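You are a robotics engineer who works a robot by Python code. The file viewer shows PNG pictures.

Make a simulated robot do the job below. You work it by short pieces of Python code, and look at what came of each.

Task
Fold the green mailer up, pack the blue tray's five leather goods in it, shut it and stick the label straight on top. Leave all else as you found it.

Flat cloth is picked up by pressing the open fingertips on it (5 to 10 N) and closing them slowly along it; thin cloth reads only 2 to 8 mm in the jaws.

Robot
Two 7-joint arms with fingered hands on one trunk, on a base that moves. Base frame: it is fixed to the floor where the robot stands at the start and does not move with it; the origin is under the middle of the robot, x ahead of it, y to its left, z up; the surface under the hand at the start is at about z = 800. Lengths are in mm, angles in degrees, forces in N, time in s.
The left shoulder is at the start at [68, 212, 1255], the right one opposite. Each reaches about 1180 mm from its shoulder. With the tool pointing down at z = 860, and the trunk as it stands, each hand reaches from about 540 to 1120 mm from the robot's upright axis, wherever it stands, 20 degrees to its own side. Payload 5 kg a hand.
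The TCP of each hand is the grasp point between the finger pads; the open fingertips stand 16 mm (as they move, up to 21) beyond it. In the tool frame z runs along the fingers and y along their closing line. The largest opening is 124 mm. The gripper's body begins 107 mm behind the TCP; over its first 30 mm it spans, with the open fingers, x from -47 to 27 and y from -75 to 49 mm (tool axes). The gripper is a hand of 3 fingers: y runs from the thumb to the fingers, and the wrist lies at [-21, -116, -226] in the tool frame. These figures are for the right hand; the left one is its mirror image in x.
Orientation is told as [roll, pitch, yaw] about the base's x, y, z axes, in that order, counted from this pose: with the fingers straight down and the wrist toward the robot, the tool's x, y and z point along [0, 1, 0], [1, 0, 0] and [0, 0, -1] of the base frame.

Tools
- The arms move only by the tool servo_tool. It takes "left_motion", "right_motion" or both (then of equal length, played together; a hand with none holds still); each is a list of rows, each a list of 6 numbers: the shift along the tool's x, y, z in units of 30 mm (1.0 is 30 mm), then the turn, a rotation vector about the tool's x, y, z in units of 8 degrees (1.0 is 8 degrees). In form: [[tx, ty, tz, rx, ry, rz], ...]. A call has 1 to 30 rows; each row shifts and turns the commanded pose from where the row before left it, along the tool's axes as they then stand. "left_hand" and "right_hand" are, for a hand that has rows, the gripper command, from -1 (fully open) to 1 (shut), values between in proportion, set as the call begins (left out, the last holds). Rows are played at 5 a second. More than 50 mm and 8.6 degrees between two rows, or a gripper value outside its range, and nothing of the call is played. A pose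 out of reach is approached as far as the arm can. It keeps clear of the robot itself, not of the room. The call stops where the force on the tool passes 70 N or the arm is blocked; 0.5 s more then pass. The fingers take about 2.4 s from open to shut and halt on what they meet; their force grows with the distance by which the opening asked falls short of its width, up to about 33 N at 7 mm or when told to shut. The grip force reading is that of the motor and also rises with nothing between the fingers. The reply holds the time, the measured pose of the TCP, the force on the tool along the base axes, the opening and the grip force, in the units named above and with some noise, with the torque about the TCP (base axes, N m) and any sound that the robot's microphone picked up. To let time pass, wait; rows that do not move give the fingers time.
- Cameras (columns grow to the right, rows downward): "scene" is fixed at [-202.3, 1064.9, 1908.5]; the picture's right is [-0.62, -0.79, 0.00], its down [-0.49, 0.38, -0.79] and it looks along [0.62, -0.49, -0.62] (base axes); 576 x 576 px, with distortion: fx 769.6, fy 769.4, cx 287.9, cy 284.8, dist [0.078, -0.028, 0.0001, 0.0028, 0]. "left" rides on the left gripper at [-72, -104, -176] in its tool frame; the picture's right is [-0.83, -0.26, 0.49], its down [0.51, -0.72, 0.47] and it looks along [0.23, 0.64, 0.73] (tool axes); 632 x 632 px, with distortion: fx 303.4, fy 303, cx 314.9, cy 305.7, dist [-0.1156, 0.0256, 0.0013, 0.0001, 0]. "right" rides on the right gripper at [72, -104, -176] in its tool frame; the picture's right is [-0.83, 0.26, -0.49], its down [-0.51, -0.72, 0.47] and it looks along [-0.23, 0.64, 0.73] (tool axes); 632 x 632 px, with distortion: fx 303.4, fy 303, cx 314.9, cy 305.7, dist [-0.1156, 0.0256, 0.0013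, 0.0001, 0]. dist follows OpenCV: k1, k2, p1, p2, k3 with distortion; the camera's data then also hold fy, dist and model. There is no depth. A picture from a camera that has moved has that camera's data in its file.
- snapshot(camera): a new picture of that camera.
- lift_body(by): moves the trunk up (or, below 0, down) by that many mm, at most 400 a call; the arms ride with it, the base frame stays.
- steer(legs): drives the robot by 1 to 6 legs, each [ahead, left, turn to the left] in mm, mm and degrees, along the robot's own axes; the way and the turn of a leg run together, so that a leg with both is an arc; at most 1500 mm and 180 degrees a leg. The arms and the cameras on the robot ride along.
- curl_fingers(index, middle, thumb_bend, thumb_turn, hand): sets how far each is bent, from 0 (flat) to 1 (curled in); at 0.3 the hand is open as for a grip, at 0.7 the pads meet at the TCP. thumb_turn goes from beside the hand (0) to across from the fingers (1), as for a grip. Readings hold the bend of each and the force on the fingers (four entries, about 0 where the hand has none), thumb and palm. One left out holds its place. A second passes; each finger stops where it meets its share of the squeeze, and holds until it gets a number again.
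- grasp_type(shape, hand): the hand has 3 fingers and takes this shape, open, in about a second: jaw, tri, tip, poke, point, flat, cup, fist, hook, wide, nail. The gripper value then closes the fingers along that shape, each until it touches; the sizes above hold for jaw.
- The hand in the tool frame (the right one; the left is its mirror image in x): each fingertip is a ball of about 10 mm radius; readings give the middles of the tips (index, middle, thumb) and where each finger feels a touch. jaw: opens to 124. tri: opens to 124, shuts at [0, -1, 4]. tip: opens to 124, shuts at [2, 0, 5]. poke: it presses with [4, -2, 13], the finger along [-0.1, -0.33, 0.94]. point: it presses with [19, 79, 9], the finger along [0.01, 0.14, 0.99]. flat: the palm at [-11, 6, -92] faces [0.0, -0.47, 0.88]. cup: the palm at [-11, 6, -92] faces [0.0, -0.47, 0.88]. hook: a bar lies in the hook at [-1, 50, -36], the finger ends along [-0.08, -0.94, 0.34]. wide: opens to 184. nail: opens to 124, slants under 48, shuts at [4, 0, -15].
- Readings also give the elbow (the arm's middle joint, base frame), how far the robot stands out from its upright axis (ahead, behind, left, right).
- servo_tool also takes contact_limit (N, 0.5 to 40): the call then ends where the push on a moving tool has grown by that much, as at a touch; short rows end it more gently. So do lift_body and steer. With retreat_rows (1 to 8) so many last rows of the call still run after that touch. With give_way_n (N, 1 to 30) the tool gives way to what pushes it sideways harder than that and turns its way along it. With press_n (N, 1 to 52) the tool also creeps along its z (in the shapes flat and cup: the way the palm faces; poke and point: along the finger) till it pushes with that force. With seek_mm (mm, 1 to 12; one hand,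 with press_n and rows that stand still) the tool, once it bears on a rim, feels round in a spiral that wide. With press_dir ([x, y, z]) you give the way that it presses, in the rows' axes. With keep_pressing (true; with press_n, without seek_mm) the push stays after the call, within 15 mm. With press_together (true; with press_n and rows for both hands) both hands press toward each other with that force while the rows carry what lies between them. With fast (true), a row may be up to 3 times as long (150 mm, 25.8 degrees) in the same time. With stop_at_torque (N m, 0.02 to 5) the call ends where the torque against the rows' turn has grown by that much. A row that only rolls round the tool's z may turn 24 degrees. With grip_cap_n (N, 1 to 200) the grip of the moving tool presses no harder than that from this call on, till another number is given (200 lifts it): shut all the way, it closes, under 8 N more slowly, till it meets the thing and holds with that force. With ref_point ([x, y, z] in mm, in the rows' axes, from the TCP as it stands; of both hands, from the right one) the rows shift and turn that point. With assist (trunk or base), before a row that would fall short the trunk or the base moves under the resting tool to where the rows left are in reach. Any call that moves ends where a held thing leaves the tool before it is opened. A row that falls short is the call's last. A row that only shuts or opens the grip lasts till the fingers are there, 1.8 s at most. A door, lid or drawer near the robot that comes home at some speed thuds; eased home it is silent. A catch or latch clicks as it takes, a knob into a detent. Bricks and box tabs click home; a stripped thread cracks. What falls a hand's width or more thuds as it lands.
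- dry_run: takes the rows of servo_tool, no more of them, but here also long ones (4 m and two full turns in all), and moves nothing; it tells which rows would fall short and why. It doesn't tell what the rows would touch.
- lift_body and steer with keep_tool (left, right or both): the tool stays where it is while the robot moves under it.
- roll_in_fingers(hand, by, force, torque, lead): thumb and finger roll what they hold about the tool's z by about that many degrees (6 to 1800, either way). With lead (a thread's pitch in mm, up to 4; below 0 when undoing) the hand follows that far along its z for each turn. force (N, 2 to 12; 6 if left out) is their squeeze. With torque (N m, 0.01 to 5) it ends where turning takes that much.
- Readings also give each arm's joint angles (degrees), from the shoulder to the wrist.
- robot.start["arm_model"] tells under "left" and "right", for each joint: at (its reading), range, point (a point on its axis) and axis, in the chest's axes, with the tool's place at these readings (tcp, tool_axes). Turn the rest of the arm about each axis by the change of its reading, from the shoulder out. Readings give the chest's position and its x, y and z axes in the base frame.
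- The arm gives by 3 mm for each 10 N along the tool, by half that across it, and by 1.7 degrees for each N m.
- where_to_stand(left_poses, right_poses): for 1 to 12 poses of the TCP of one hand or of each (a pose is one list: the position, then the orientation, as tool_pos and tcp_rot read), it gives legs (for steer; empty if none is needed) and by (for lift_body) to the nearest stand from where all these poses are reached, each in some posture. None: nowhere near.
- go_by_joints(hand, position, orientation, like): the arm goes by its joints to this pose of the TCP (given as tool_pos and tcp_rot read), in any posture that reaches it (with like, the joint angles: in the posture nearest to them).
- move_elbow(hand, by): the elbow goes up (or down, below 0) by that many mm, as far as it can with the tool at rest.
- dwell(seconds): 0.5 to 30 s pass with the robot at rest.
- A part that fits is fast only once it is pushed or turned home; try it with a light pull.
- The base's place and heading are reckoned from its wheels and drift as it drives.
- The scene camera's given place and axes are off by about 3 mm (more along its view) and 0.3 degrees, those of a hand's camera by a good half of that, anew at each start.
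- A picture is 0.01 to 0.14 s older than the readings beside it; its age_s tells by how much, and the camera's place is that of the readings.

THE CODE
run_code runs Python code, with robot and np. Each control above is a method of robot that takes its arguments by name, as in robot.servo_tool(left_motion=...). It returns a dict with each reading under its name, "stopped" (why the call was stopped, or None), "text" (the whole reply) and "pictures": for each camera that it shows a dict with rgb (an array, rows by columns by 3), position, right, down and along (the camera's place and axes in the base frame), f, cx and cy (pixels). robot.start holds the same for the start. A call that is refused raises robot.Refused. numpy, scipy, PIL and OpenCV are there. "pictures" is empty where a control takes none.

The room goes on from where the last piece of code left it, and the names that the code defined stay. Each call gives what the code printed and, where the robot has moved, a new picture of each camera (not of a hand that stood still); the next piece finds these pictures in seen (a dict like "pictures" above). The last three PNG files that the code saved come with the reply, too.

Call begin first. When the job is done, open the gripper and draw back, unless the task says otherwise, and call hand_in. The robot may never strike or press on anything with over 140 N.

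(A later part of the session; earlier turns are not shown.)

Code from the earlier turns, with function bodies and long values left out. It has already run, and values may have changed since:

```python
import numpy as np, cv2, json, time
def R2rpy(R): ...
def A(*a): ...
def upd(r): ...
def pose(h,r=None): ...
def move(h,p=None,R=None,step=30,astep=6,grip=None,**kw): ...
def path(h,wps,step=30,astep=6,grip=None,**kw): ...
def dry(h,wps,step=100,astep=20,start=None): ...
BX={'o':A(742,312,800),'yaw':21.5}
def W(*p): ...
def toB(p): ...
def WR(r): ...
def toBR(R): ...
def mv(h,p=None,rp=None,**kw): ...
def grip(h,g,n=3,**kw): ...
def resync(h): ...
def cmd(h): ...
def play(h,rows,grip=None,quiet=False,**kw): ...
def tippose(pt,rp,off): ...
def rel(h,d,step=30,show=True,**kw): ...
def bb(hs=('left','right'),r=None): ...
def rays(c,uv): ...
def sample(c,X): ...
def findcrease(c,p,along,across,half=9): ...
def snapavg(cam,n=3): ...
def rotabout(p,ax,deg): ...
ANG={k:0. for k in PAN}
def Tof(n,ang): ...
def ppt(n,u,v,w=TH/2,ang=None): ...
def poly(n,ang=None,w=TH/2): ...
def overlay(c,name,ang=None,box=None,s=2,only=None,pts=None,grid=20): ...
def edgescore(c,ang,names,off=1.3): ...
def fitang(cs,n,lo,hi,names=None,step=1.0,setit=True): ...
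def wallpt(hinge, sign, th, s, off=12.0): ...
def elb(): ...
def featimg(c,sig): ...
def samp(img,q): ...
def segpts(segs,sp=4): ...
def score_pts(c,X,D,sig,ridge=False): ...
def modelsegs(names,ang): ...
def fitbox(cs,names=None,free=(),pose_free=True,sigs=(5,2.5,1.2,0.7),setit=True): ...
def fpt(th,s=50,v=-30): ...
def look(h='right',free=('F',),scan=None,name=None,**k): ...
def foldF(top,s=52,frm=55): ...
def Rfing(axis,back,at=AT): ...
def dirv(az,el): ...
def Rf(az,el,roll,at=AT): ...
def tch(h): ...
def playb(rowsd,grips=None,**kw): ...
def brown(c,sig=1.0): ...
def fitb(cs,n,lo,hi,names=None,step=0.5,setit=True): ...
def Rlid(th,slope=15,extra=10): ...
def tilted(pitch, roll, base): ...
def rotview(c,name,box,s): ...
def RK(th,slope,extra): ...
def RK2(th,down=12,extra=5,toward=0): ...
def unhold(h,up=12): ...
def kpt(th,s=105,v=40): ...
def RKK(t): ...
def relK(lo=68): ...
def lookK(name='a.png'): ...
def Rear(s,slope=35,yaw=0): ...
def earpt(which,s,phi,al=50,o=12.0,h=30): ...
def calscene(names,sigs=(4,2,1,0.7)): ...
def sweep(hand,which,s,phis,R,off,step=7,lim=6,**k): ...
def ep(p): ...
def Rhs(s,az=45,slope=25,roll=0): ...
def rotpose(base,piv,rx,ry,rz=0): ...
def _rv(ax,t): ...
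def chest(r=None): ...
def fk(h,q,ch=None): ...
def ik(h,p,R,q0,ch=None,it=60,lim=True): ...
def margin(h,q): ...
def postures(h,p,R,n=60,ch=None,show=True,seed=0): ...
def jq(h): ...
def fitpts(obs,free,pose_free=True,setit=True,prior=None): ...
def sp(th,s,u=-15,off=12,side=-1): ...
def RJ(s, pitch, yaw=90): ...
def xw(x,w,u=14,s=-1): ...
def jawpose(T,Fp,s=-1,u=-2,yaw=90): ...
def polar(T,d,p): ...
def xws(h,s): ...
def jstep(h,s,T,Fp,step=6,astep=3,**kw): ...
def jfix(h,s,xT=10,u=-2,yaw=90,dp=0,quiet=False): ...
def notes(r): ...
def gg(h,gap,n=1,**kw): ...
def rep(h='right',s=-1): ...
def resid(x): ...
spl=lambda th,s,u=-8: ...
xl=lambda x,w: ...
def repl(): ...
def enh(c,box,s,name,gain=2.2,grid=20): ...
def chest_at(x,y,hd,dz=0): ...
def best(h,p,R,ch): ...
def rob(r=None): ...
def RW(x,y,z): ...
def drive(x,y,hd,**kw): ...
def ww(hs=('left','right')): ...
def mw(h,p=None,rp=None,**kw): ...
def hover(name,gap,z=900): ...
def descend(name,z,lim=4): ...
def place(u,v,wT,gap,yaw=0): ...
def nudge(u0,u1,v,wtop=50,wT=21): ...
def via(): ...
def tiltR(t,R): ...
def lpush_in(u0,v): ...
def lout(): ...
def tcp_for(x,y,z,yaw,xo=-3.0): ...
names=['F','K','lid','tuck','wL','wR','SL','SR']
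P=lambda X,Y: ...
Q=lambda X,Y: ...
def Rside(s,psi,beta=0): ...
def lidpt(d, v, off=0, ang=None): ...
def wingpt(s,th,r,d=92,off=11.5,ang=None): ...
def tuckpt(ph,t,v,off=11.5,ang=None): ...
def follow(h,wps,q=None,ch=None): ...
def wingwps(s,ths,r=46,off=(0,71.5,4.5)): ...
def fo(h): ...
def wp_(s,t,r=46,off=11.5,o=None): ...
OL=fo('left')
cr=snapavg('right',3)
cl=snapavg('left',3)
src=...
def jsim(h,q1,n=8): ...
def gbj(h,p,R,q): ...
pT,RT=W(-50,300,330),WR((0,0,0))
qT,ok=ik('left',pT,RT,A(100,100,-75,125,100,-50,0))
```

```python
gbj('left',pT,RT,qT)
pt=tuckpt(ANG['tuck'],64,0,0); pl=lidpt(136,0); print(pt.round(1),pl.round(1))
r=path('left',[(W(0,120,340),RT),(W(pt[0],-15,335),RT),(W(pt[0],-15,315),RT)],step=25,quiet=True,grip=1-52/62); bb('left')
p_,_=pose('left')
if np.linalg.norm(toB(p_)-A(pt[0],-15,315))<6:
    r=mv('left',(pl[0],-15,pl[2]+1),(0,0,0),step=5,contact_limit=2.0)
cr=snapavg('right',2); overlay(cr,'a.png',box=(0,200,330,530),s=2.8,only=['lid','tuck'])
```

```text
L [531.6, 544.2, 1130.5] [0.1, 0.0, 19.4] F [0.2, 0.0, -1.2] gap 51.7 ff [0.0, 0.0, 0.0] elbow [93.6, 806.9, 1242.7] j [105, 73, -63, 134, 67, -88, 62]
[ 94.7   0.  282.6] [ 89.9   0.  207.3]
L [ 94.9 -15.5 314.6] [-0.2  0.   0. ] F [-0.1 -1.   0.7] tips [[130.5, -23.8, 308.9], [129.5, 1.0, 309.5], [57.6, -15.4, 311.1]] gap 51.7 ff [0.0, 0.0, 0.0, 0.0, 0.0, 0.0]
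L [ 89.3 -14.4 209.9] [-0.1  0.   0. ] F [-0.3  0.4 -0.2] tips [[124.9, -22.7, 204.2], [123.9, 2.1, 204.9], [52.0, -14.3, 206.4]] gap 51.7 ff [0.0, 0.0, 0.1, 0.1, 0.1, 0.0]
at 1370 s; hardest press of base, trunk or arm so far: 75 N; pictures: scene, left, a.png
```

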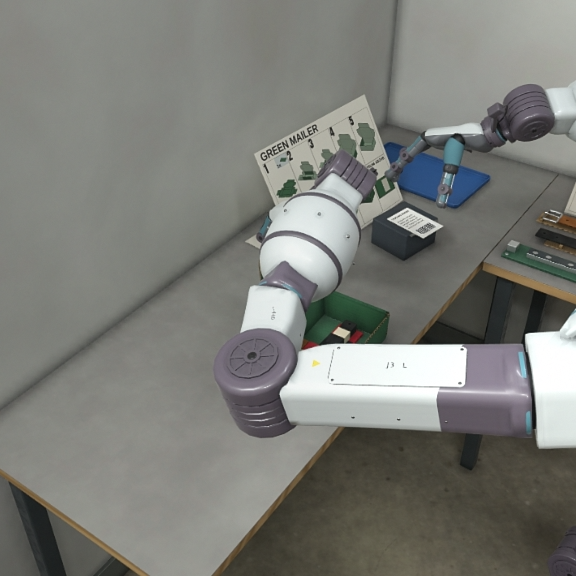

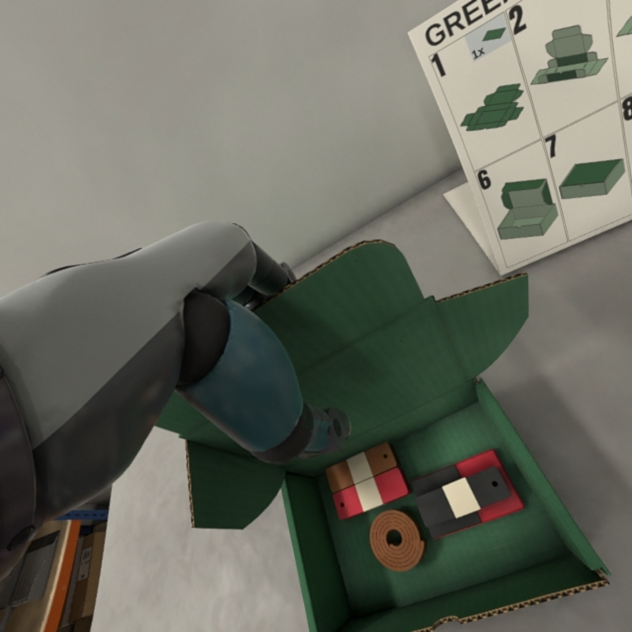

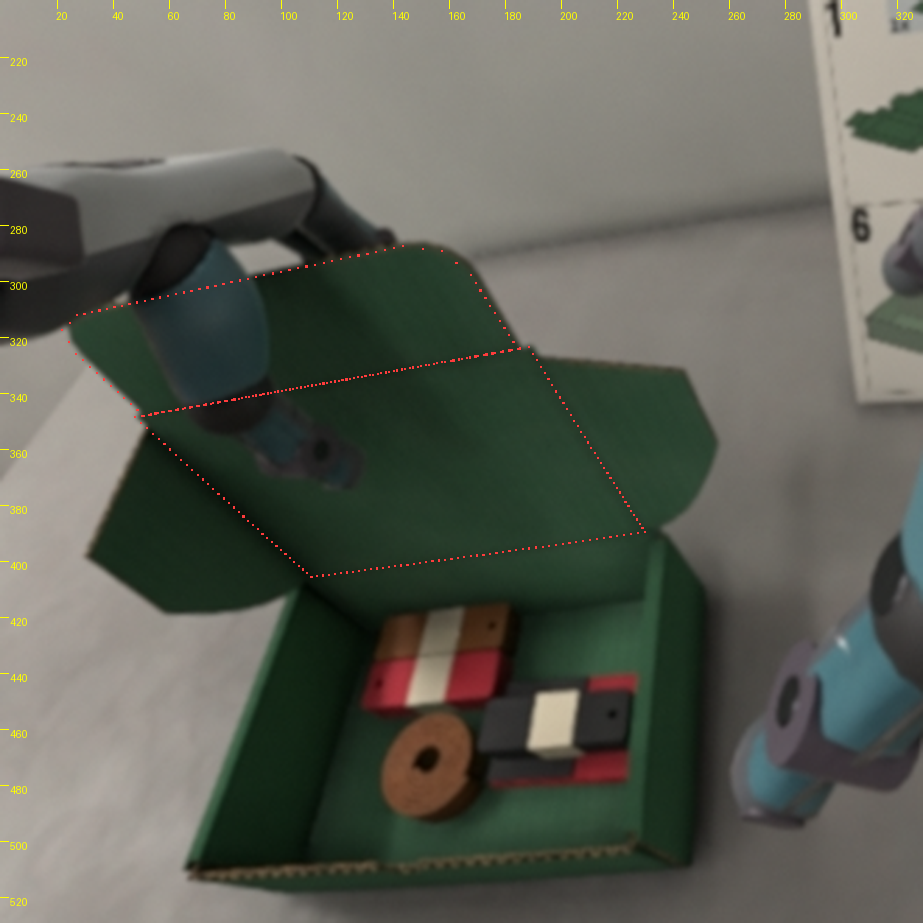

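```python
OR=fo('right'); print(OR)
def wp_(s,t,r=46,off=11.5,o=None,beta=8,psi0=12,k=0.27): 
    return tippose(wingpt(s,t,r,off=off),Rside(s,psi0+t*k,beta),o)
wps=[tippose((70,-270,215),Rside(-1,12,25),OR),tippose((122,-225,178),Rside(-1,12,15),OR)]
dry('right',wps+[wp_(-1,t,o=OR,beta=15) for t in (0,30,60,90,118)],step=60,astep=15)
follow('right',wps+[wp_(-1,t,o=OR,beta=15) for t in (0,60,118)])
path('right',wps,step=20,astep=5,quiet=True); bb('right'); ww('right')
```

```text
[-3.15 70.75  4.15]
10 rows: every row is in reach
right fingertips at the last pose, as now bent (base frame): [[750.0, 205.0, 976.0], [749.0, 199.0, 952.0], [618.0, 259.0, 968.0]]
   [   0. -258.  220.] True [80, 80, -71, 115, 120, -10, 30] m 29 elbow [-544. -634.  398.] wrist [-157. -442.  296.]
   [  52. -213.  182.] True [63, 67, -55, 107, 138, -10, 10] m 26 elbow [-498. -602.  300.] wrist [-108. -408.  220.]
   [  28. -141.  167.] True [74, 67, -72, 113, 134, 3, 14] m 30 elbow [-469. -600.  317.] wrist [-132. -336.  204.]
   [ -11. -109.  170.] True [93, 67, -100, 128, 148, 37, 6] m 16 elbow [-441. -602.  364.] wrist [-219. -251.  208.]
   [-13. -49. 171.] True [90, 53, -101, 133, 156, 70, -1] m 8 elbow [-357. -546.  317.] wrist [-251. -129.  209.]
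  (resync right 5.4 0.3 )
R [  54.3 -214.   177.2] [ 74.9   0.3 -12. ] F [ 0.2 -0.8  0.1] tips [[123.8, -222.7, 184.7], [124.6, -228.5, 160.8], [-14.9, -196.9, 176.8]] gap 117.9 ff [0.0, 0.2, 0.1, 0.0, 0.1, 0.1]
R [800.9, 94.5, 977.2] [74.9, 0.3, 7.5] F [0.5, -0.7, 0.1] gap 117.9 ff [0.0, 0.2, 0.1] elbow [404.7, -449.9, 1084.6] j [58, 65, -49, 106, 128, -12, 18]
at 1372 s; hardest press of base, trunk or arm so far: 75 N; pictures: scene, right
```

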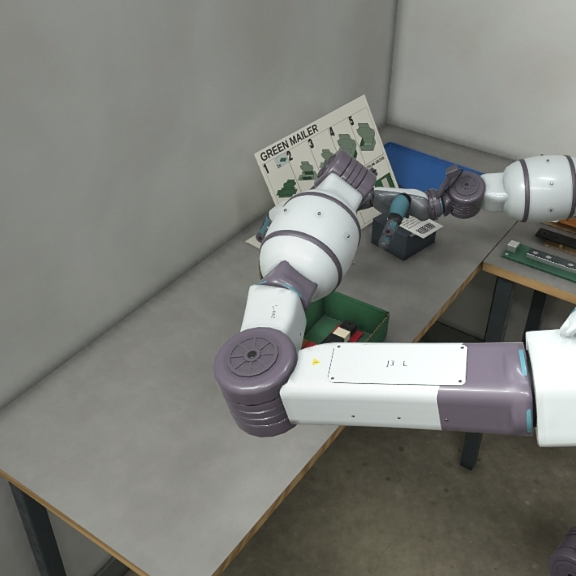

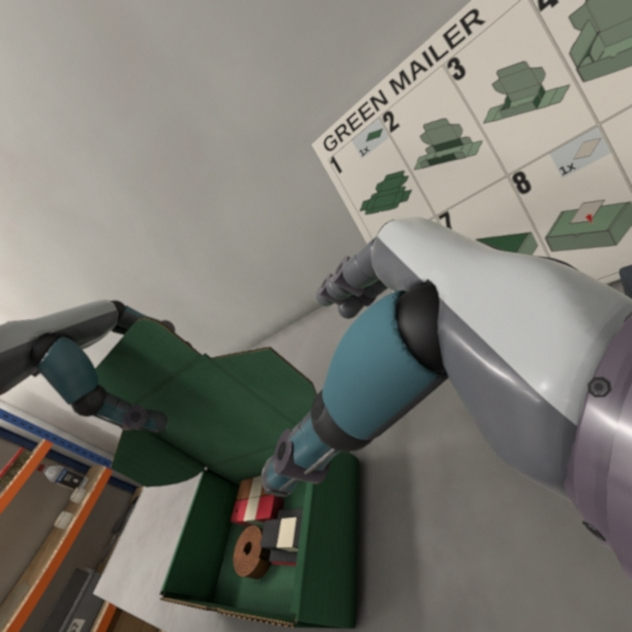

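```python
path('right',[wp_(-1,0,off=26,o=OR,beta=15)],step=12,quiet=True); bb('right')
grip('left',1,n=8,grip_cap_n=26); resync('left')
rel('left',(-3,0,0.2),step=3)
r=play('left',[[0]*6]*5,quiet=True,press_n=10,keep_pressing=True); bb('left')
cr=snapavg('right',2); cl=snapavg('left',2)
fitbox([cr,cl],names,free=['lid','wR','tuck'],sigs=(2.5,1.2,0.7))
for t in (0,20,40,60,75):
    r=path('right',[wp_(-1,t,o=OR,beta=15)],step=4,astep=2,quiet=True); print(t,r['right_elbow'][2],end=' '); bb('right')
    if r['stopped'] or np.linalg.norm(r['right_ft_force'])>7 or r['right_elbow'][2]<1000: break
bb('left'); cl=snapavg('left',2); cr=snapavg('right',2)
fitbox([cr,cl],['F','K','lid','tuck','wL','SL','SR'],free=['lid','wL','tuck'],sigs=(5,2.5,1.2,0.7)); print(BX)
print(fitb(cl,'wR',30,130)); overlay(cl,'a.png',box=(132,180,632,632),s=2,only=names)
```

```text
R [  40.5 -140.6  166.3] [ 75.4   0.1 -12.3] F [ 0.2  1.1 -0.3] tips [[111.1, -149.6, 172.9], [110.7, -155.3, 150.1], [-28.6, -123.2, 165.7]] gap 117.9 ff [0.2, 0.0, 0.1, 0.1, 0.0, 0.0]
L [ 88.1 -15.4 208.5] [0.  0.1 0.1] F [ 0.3 -0.5 -0.1] tips [[93.6, -23.8, 203.3], [95.0, -1.2, 204.5], [75.6, -15.0, 206.0]] gap 0.0 ff [19.3, 5.1, 0.1, 0.1, 24.0, 0.0]
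L [ 88.3 -15.5 208.7] [-0.2 -0.2  0.1] F [1.2 0.4 9.1] tips [[93.8, -23.9, 203.5], [95.2, -1.3, 204.7], [75.8, -15.0, 206.2]] gap 0.0 ff [20.8, 5.7, 0.0, 0.1, 26.3, 0.1]
fit (array([-3. ,  1.5]), np.float64(-0.85)) {'lid': -1.4, 'wR': 5.6, 'tuck': -1.6} score 268.9
0 1129.1 R [  27.1 -141.3  169.5] [ 75.3   0.  -11.7] F [ 1.5 -1.3 -0.2] tips [[93.1, -147.9, 176.4], [97.5, -155.4, 153.4], [-42.2, -124.5, 168.8]] gap 116.8 ff [1.9, 0.1, 0.1, 0.0, 0.1, 0.0]
20 1157.4 R [  12.1 -135.3  169.7] [ 75.2   0.1 -17.3] F [3.4 0.  0.6] tips [[72.6, -146.5, 176.0], [80.8, -156.2, 153.5], [-55.2, -111.8, 169.1]] gap 116.5 ff [2.9, 0.1, 0.1, 0.0, 0.0, 0.1]
40 1159.5 R [  -0.9 -125.8  169.2] [ 75.2   0.2 -22.7] F [ 0.5 -1.6  0.2] tips [[61.3, -143.4, 176.3], [65.4, -153.0, 152.9], [-65.7, -96.1, 168.7]] gap 117.0 ff [2.1, 0.1, 0.1, 0.1, 0.0, 0.0]
60 1154.6 R [ -13.8 -110.   173. ] [ 75.2   0.3 -28.2] F [ 1.6 -3.2  0.9] tips [[43.9, -130.7, 178.2], [49.6, -143.5, 156.6], [-75.4, -74.3, 172.6]] gap 117.5 ff [3.6, 0.1, 0.0, 0.1, 0.0, 0.1]
75 1148.3 R [-16.5 -96.8 171.8] [ 75.1   0.2 -32.4] F [ 0.3 -3.2  0.9] tips [[41.5, -123.4, 179.0], [44.3, -134.8, 155.5], [-75.3, -56.6, 171.3]] gap 117.1 ff [3.6, 0.0, 0.0, 0.0, 0.1, 0.0]
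L [ 90.1 -15.3 206.5] [-0.2 -0.1  0.6] F [-0.7 -0.6 10.2] tips [[94.4, -24.3, 201.1], [98.3, 0.8, 201.7], [78.8, -14.8, 203.4]] gap 0.0 ff [18.8, 7.6, 0.0, 0.0, 28.6, 0.1]
fit (array([-1.8,  3.2]), np.float64(-2.51)) {'lid': -8.2, 'wL': 70.1, 'tuck': 18.9} score 162.6
{'o': array([672.31445934, 281.05092922, 800.        ]), 'yaw': np.float64(16.103738505095627)}
('wR', 79.5, 0.33, -0.02)
at 1391 s; hardest press of base, trunk or arm so far: 75 N; pictures: scene, right, left, a.png
```

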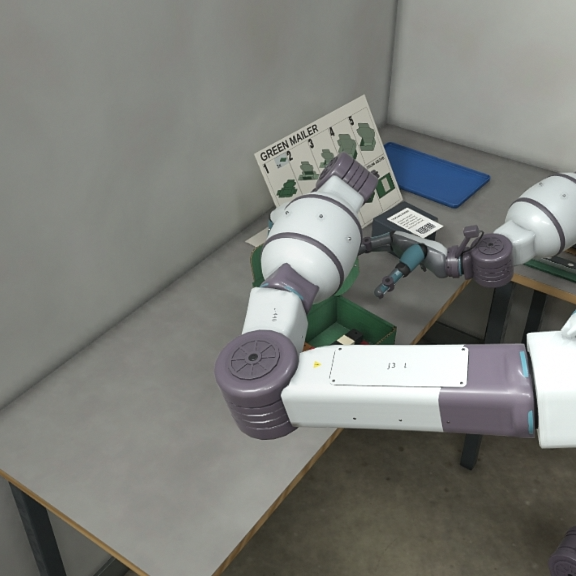

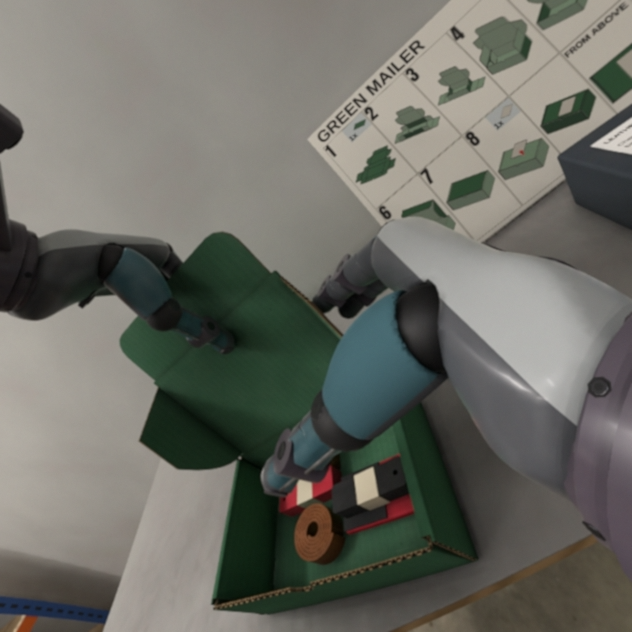

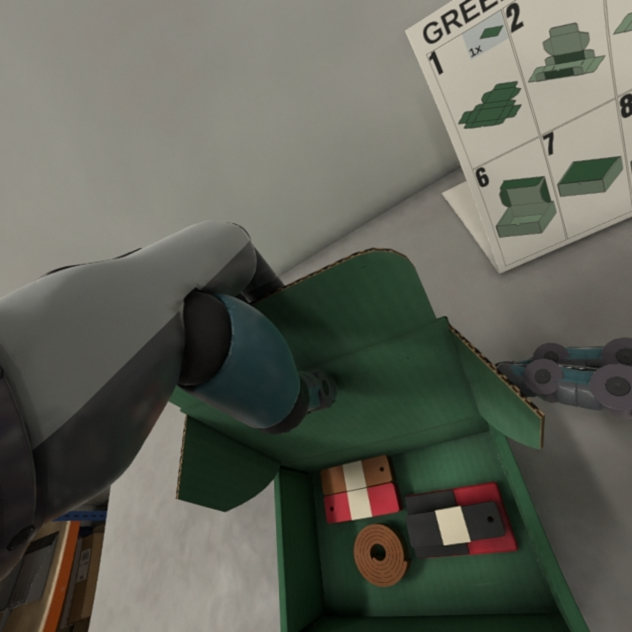

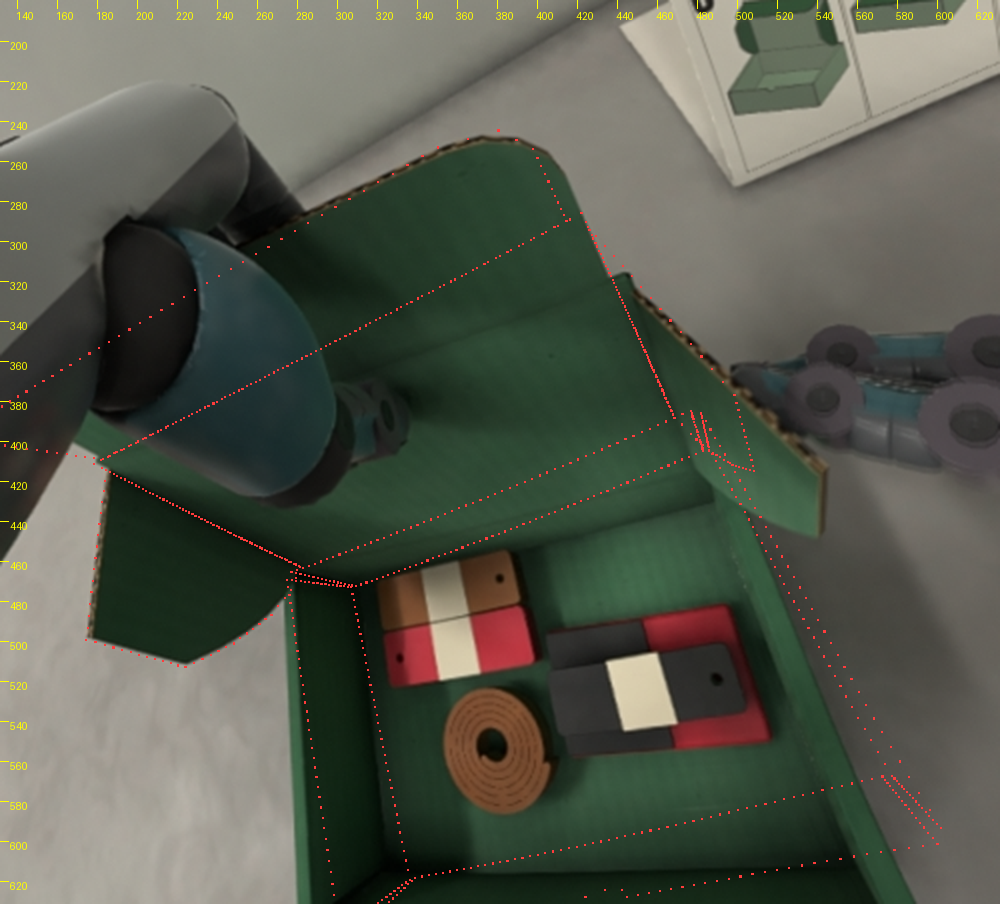

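```python
P=lambda X,Y:(132+X/2-.5,180+Y/2-.5)
ANG.update(lid=-3,wL=76,tuck=0,wR=65)
obs=[(cl,'lid',293.6,-106.7,P(628,275)),(cl,'wL',266,168,P(90,637)),(cl,'wL',211,168,P(187,665)),(cl,'wR',266,-168,P(826,470)),(cl,'wR',211,-168,P(822,537)),(cl,'lid',293.6,106.7,P(100,462)),
(cr,'SR',-76,-118.3,(477,559)),(cr,'SR',-76,-189,(432,545)),(cr,'SL',-76,189,(214,606)),(cr,'SL',76,189,(239,458)),(cr,'wL',266,168,(140,439)),(cr,'lid',293.6,-106.7,(275,271)),(cr,'lid',293.6,106.7,(155,383))]
fitpts(obs,['lid','wL','wR'])
fitbox([cr,cl],names,free=['lid','wL','wR','tuck'],sigs=(1.2,0.7)); print(BX)
overlay(cl,'a.png',box=(132,180,632,632),s=2,only=names); overlay(cr,'b.png',box=(80,200,520,632),s=2.2,only=names); bb()
```

```text
shift [-13.2  11.7  -7.4] {'lid': -8.5, 'wL': 78.1, 'wR': 64.0} res [-0.6  1.6  0.2  0.1  0.2  0.7 -0.5 -0.3  0.7  0.6 -0.2 -0.9  1.1  2.3
  1.1 -2.8 -2.5 -1.9 -1.6  1.1 -2.  -0.8 -0.3 -1.1 -0.6 -1.5]
fit (array([2. , 1.6]), np.float64(0.35)) {'lid': -7.9, 'wL': 78.0, 'wR': 64.2, 'tuck': -1.2} score 246.1
{'o': array([658.10958806, 290.55050941, 800.        ]), 'yaw': np.float64(9.061918898057595)}
L [106.2 -14.7 206.5] [-0.2 -0.1 10.1] F [-0.6 -0.7 10.2] tips [[111.9, -22.8, 201.1], [111.7, 2.7, 201.7], [95.0, -16.0, 203.4]] gap 0.0 ff [18.8, 7.6, 0.0, 0.0, 28.6, 0.1]
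R [  14.6 -112.7  171.8] [ 75.1   0.2 -22.9] F [ 0.8 -3.1  0.9] tips [[76.2, -129.3, 179.0], [80.9, -140.1, 155.5], [-50.1, -82.8, 171.3]] gap 117.1 ff [3.6, 0.0, 0.0, 0.0, 0.1, 0.0]
at 1391 s; hardest press of base, trunk or arm so far: 75 N; pictures: a.png, b.png
```

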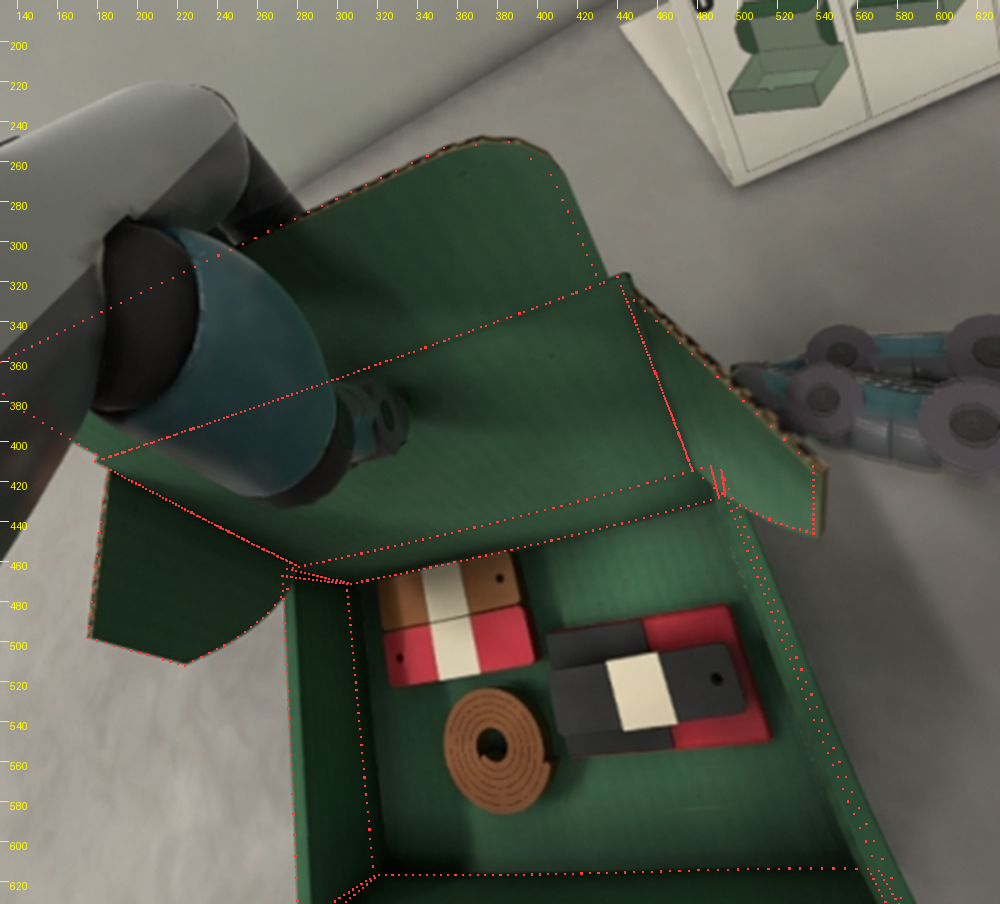

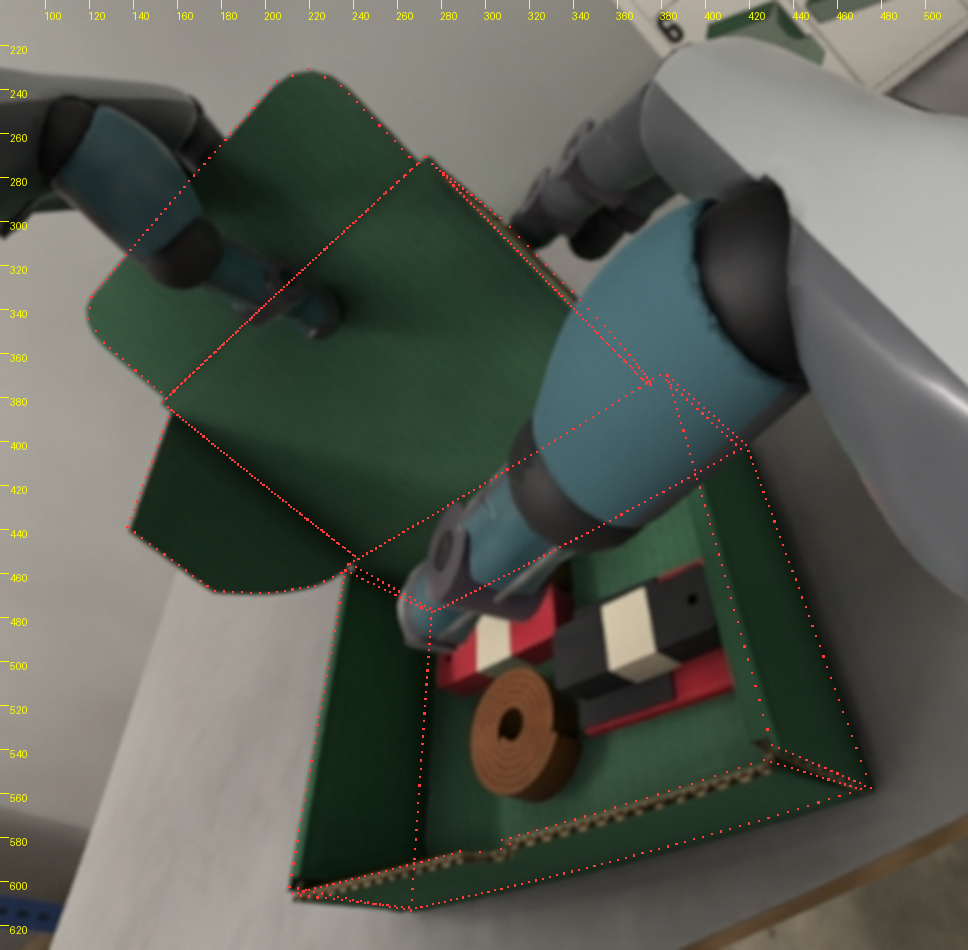

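```python
resync('left'); resync('right')
rel('right',(-10,-12,0),step=5)
p_,R_=cmd('left'); b_=toB(p_)
r=move('left',W(73,b_[1],b_[2]),WR((0,0,2)),step=4,astep=1,quiet=True,press_n=10,keep_pressing=True); bb('left')
cr=snapavg('right',2); cl=snapavg('left',2); ANG.update(lid=5,wR=45)
fitbox([cr,cl],['F','K','lid','tuck','wL','SL','SR'],free=['lid','wL','tuck'],sigs=(5,2.5,1.2,0.7)); print(BX); print(fitb(cl,'wR',20,100))
overlay(cl,'a.png',box=(132,180,632,632),s=2,only=names); overlay(cr,'b.png',box=(80,200,520,632),s=2.2,only=names); bb()
```

```text
R [   3.5 -122.5  172.8] [ 75.1   0.3 -22.6] F [ 2.  -0.6 -0.4] tips [[62.7, -138.5, 178.6], [69.9, -149.6, 156.4], [-61.3, -93.0, 172.4]] gap 116.8 ff [1.4, 0.0, 0.0, 0.0, 0.0, 0.0]
L [ 72.9 -13.2 208. ] [-0.2 -0.5  2.6] F [0.1 1.2 9.9] tips [[77.6, -22.0, 202.7], [79.4, 2.1, 203.5], [60.9, -14.4, 205.1]] gap 0.0 ff [22.9, 4.3, 0.1, 0.1, 25.3, 0.0]
fit (array([1.4, 3.3]), np.float64(-0.28)) {'lid': 6.4, 'wL': 79.7, 'tuck': 0.7} score 228.4
{'o': array([658.95515118, 294.00331911, 800.        ]), 'yaw': np.float64(8.777425880524852)}
('wR', 38.0, 0.55, -0.01)
L [ 71.6 -16.1 208. ] [-0.2 -0.5  2.9] F [0.1 1.2 9.9] tips [[76.3, -24.9, 202.7], [78.0, -0.8, 203.5], [59.6, -17.3, 205.1]] gap 0.0 ff [22.9, 4.3, 0.1, 0.1, 25.3, 0.0]
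R [   3.7 -126.2  171.2] [ 75.1   0.2 -22.2] F [0.9 0.5 0.3] tips [[70.3, -147.1, 178.0], [70.4, -152.8, 154.9], [-61.3, -97.1, 170.7]] gap 118.2 ff [0.1, 0.0, 0.0, 0.1, 0.0, 0.0]
at 1396 s; hardest press of base, trunk or arm so far: 75 N; pictures: scene, right, left, a.png, b.png
```

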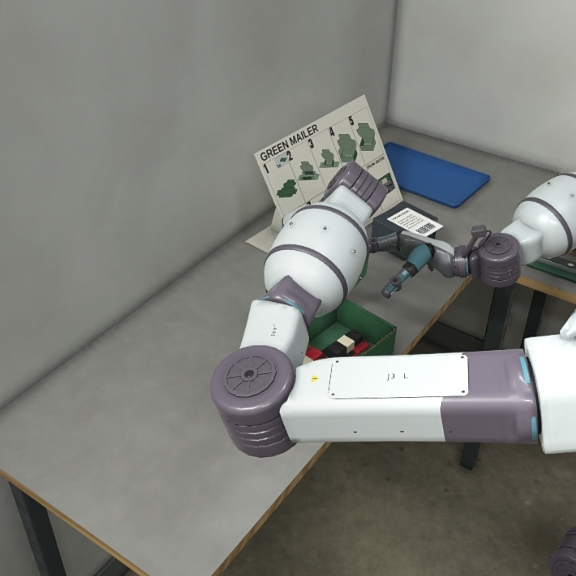

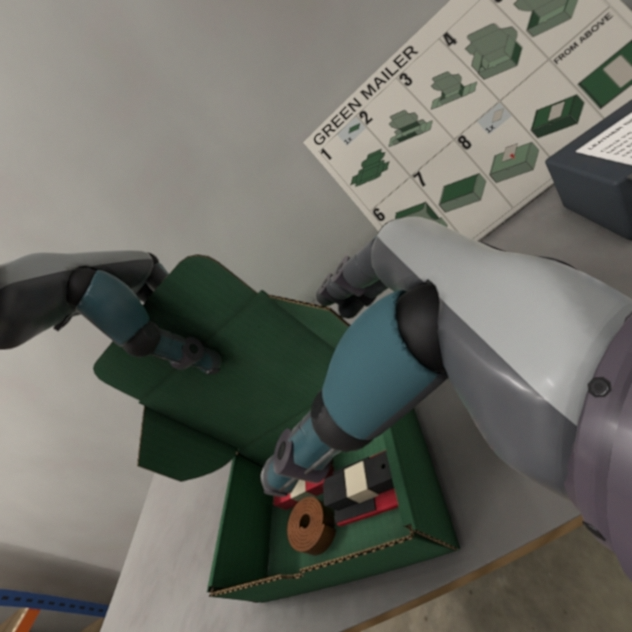

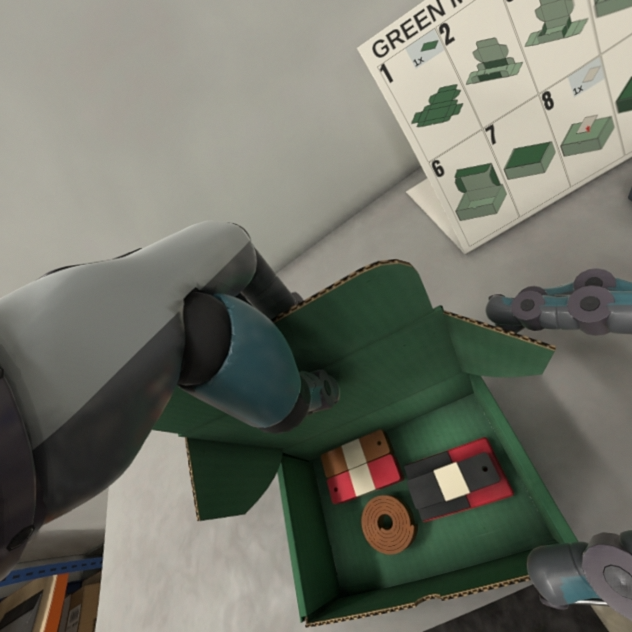

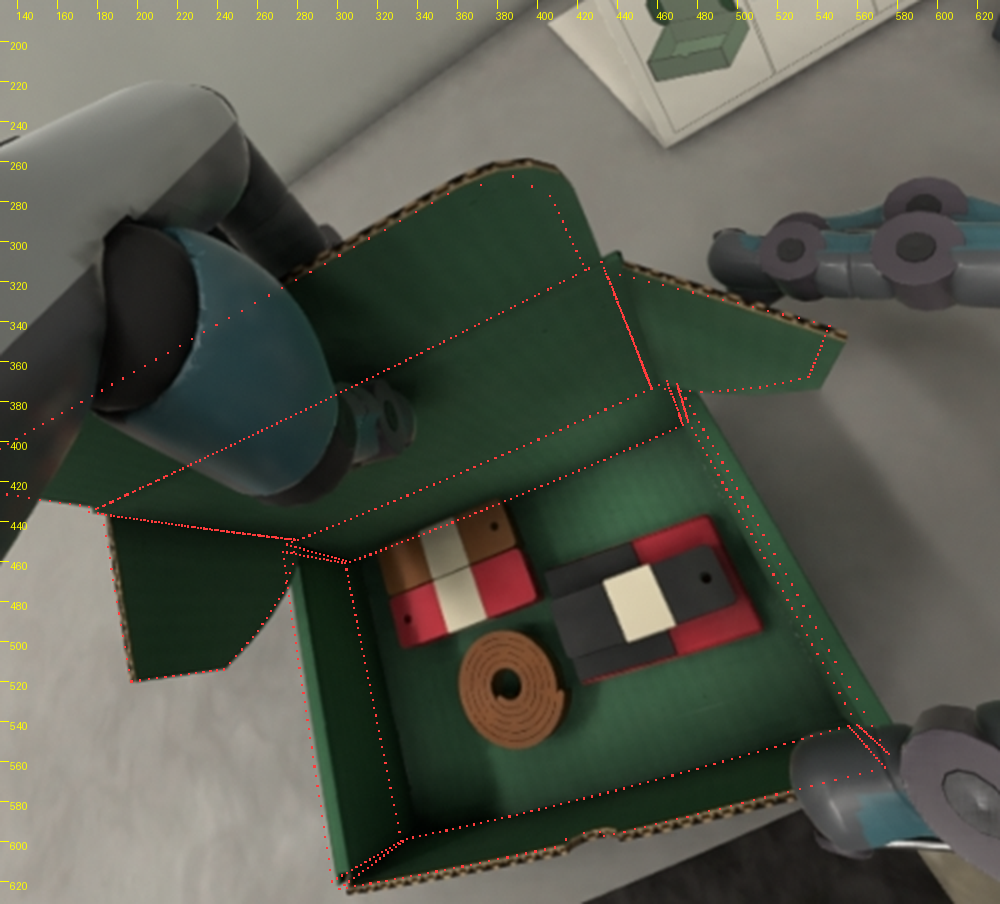

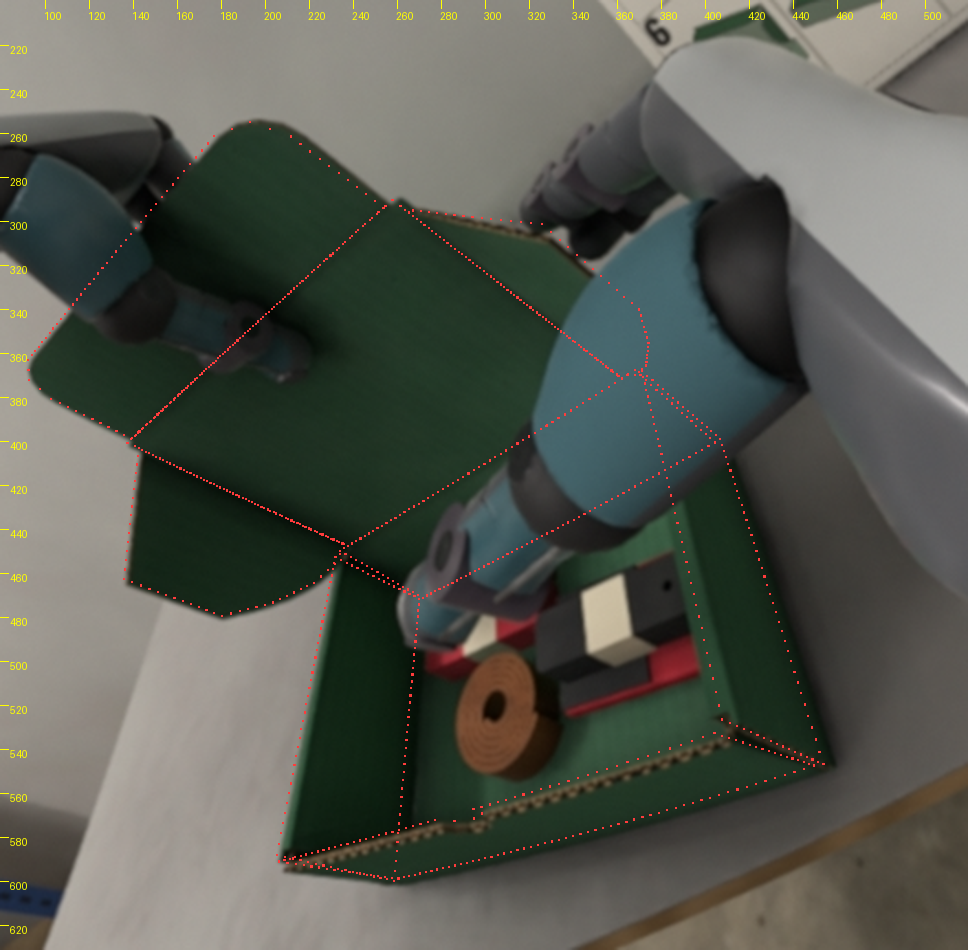

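```python
Q=lambda X,Y:(80+X/2.2-.5,200+Y/2.2-.5)
obs=[(cl,'lid',293.6,-106.7,P(618,253)),(cl,'wL',266,168,P(133,682)),(cl,'wL',211,168,P(229,668)),(cl,'wR',266,-168,P(846,336)),(cl,'wR',211,-168,P(820,388)),(cl,'lid',293.6,106.7,P(95,513)),(cl,'SL',-76,189,P(345,890)),
(cr,'SR',-76,-118.3,Q(836,767)),(cr,'SR',-76,-189,Q(738,738)),(cr,'SL',-76,189,Q(283,868)),(cr,'wL',266,168,Q(127,584)),(cr,'lid',293.6,-106.7,Q(401,200)),(cr,'lid',293.6,106.7,Q(129,444))]
fitpts(obs,['lid','wL','wR']); print(BX)
for t in (45,60,75,90,105):
    r=path('right',[wp_(-1,t,o=OR,beta=15)],step=4,astep=2,quiet=True); print(t,r['right_elbow'][2],end=' '); bb('right')
    if r['stopped'] or np.linalg.norm(r['right_ft_force'])>6 or r['right_elbow'][2]<1000: break
bb('left'); cl=snapavg('left',2); cr=snapavg('right',2); ANG['wR']=t
overlay(cl,'a.png',box=(132,180,632,632),s=2,only=names); overlay(cr,'b.png',box=(80,200,520,632),s=2.2,only=names)
```

```text
shift [-3.9 -4.3  0. ] {'lid': 5.3, 'wL': 78.6, 'wR': 41.9} res [-0.9  2.3  0.8  1.1 -0.5  3.1 -0.  -0.   1.5  0.3  0.6 -0.7 -1.7  0.6
  0.9  2.6 -0.3 -4.2 -1.3 -1.8 -1.8 -2.5 -0.9 -2.6  0.5 -1.5]
{'o': array([655.76223324, 289.1873115 , 800.        ]), 'yaw': np.float64(8.80269739070664)}
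45 1143.8 R [ -16.7 -119.8  167.9] [ 75.    0.  -23.9] F [ 0.2 -1.  -0.4] tips [[51.3, -142.5, 175.2], [49.1, -148.5, 151.8], [-80.8, -88.8, 167.2]] gap 119.0 ff [0.2, 0.0, 0.0, 0.1, 0.1, 0.1]
60 1127.3 R [ -25.2 -108.   166.8] [ 75.2  -0.1 -27.8] F [ 0.7 -1.5  0. ] tips [[41.3, -136.5, 174.9], [38.6, -141.1, 150.9], [-87.1, -72.7, 165.9]] gap 119.4 ff [1.7, 0.0, 0.1, 0.0, 0.1, 0.0]
75 1108.4 R [-28.7 -92.6 166.9] [ 75.1   0.  -31.9] F [ 1.4 -1.7  0.7] tips [[35.0, -125.3, 173.9], [32.5, -130.1, 150.8], [-87.9, -52.9, 166.2]] gap 119.4 ff [2.2, 0.0, 0.0, 0.0, 0.0, 0.0]
90 1085.8 R [-31.3 -78.4 165.2] [ 75.2   0.  -36. ] F [ 1.  -2.5  0.1] tips [[28.6, -114.2, 172.8], [27.1, -120.2, 149.1], [-87.5, -34.6, 164.5]] gap 121.6 ff [1.9, 0.0, 0.0, 0.0, 0.1, 0.0]
105 1061.8 R [-29.3 -61.5 166.8] [ 75.1   0.1 -40.4] F [ 0.3 -1.3  0.2] tips [[21.6, -93.2, 172.8], [25.6, -107.7, 150.6], [-82.0, -13.6, 166.2]] gap 121.7 ff [1.5, 0.0, 0.0, 0.0, 0.0, 0.0]
L [ 76.4 -14.1 208.1] [-0.1 -0.5  2.9] F [ 0.2  1.6 10.3] tips [[81.2, -21.8, 204.7], [83.4, 1.3, 204.1], [63.6, -14.8, 205.9]] gap 0.0 ff [23.5, 3.2, 0.1, 0.0, 25.1, 0.0]
at 1403 s; hardest press of base, trunk or arm so far: 75 N; pictures: scene, right, a.png, b.png
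```

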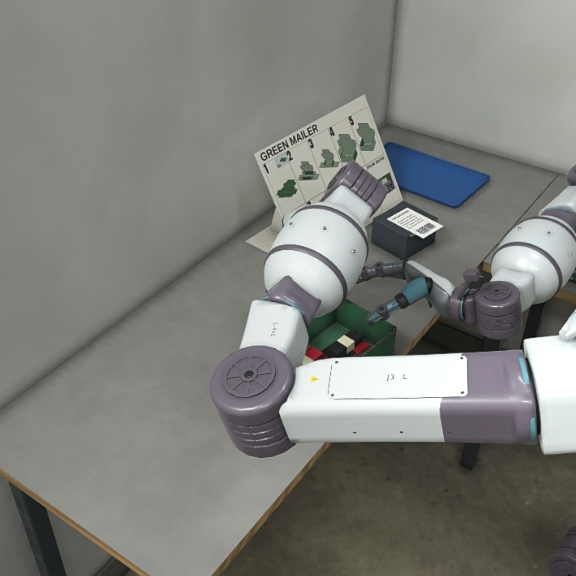

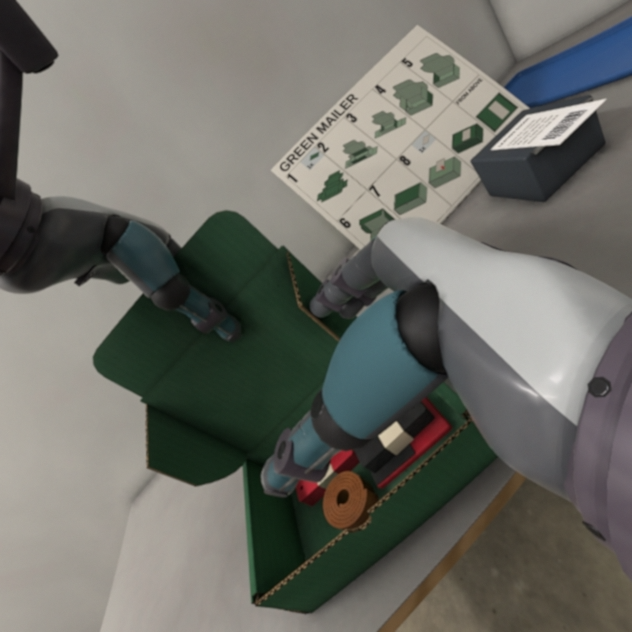

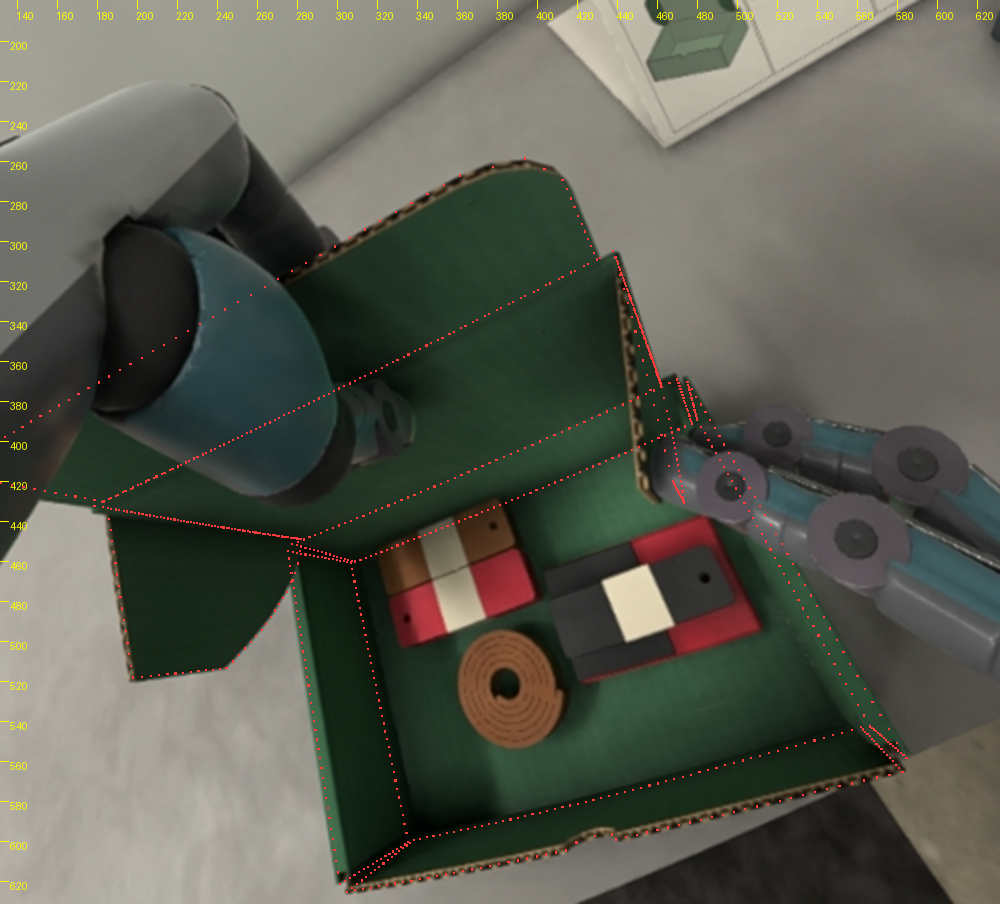

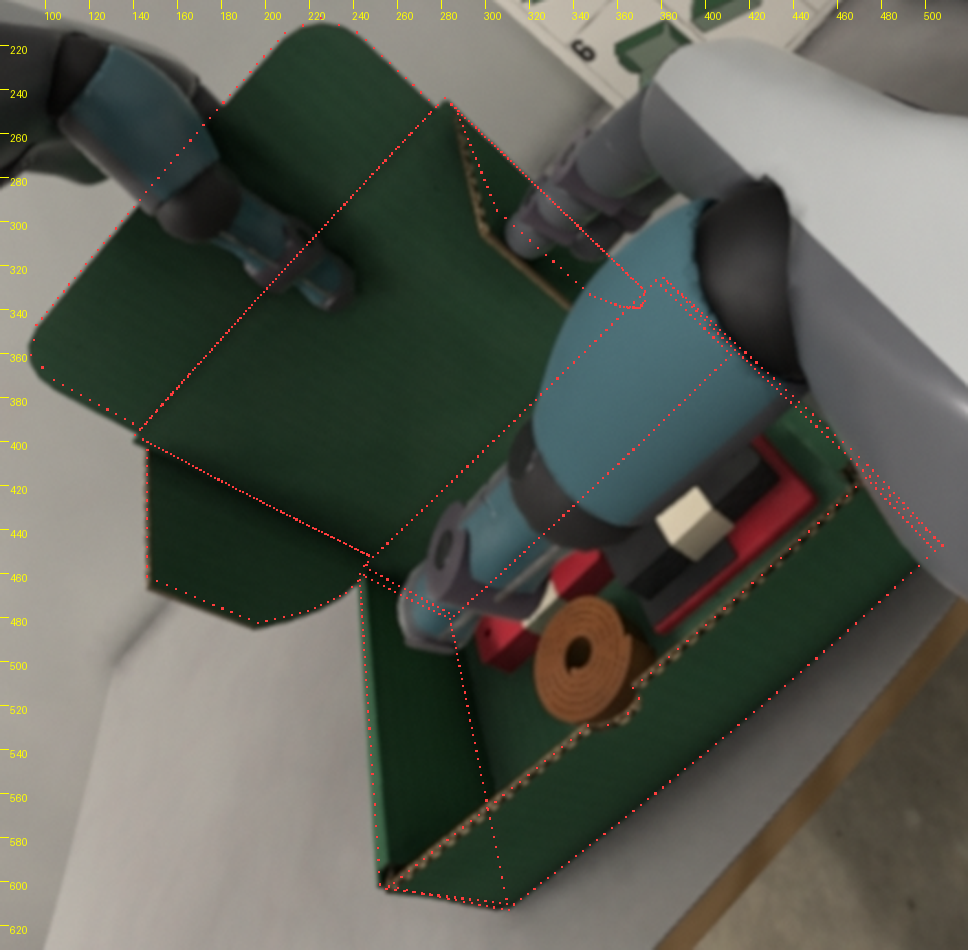

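```python
print(fitb(cl,'wR',90,135))
r=path('right',[wp_(-1,111,r=44,o=OR,beta=15)],step=3,astep=2,quiet=True); bb('right')
cl=snapavg('left',2); print(fitb(cl,'wR',90,135))
r=path('right',[wp_(-1,t,r=44,o=OR,beta=15) for t in (95,80,65,50)],step=6,astep=3,quiet=True); bb('right'); ww('right')
cl=snapavg('left',2); print(fitb(cl,'wR',55,110)); overlay(cl,'a.png',box=(132,180,632,632),s=2,only=names)
```

```text
('wR', 113.0, 2.82, -0.09)
R [-26.5 -55.7 166.8] [ 75.1  -0.1 -41.8] F [-1.  -2.  -0.3] tips [[27.3, -92.9, 173.1], [27.4, -103.2, 150.9], [-78.0, -6.4, 165.9]] gap 117.2 ff [1.4, 0.0, 0.0, 0.1, 0.0, 0.1]
('wR', 114.0, 2.71, -0.1)
R [ -17.3 -115.8  168.9] [ 75.1   0.1 -25.5] F [ 0.5 -0.6 -0.4] tips [[49.4, -141.6, 175.3], [47.7, -146.3, 152.7], [-80.5, -83.0, 168.3]] gap 119.4 ff [0.0, 0.1, 0.1, 0.0, 0.0, 0.1]
R [656.4, 172.1, 968.9] [75.1, 0.1, -16.7] F [0.6, -0.5, -0.4] gap 119.4 ff [0.0, 0.1, 0.0] elbow [462.7, -426.2, 1137.4] j [86, 65, -99, 136, 149, 54, 1]
('wR', 79.5, 2.29, -0.05)
at 1407 s; hardest press of base, trunk or arm so far: 75 N; pictures: scene, right, a.png
```

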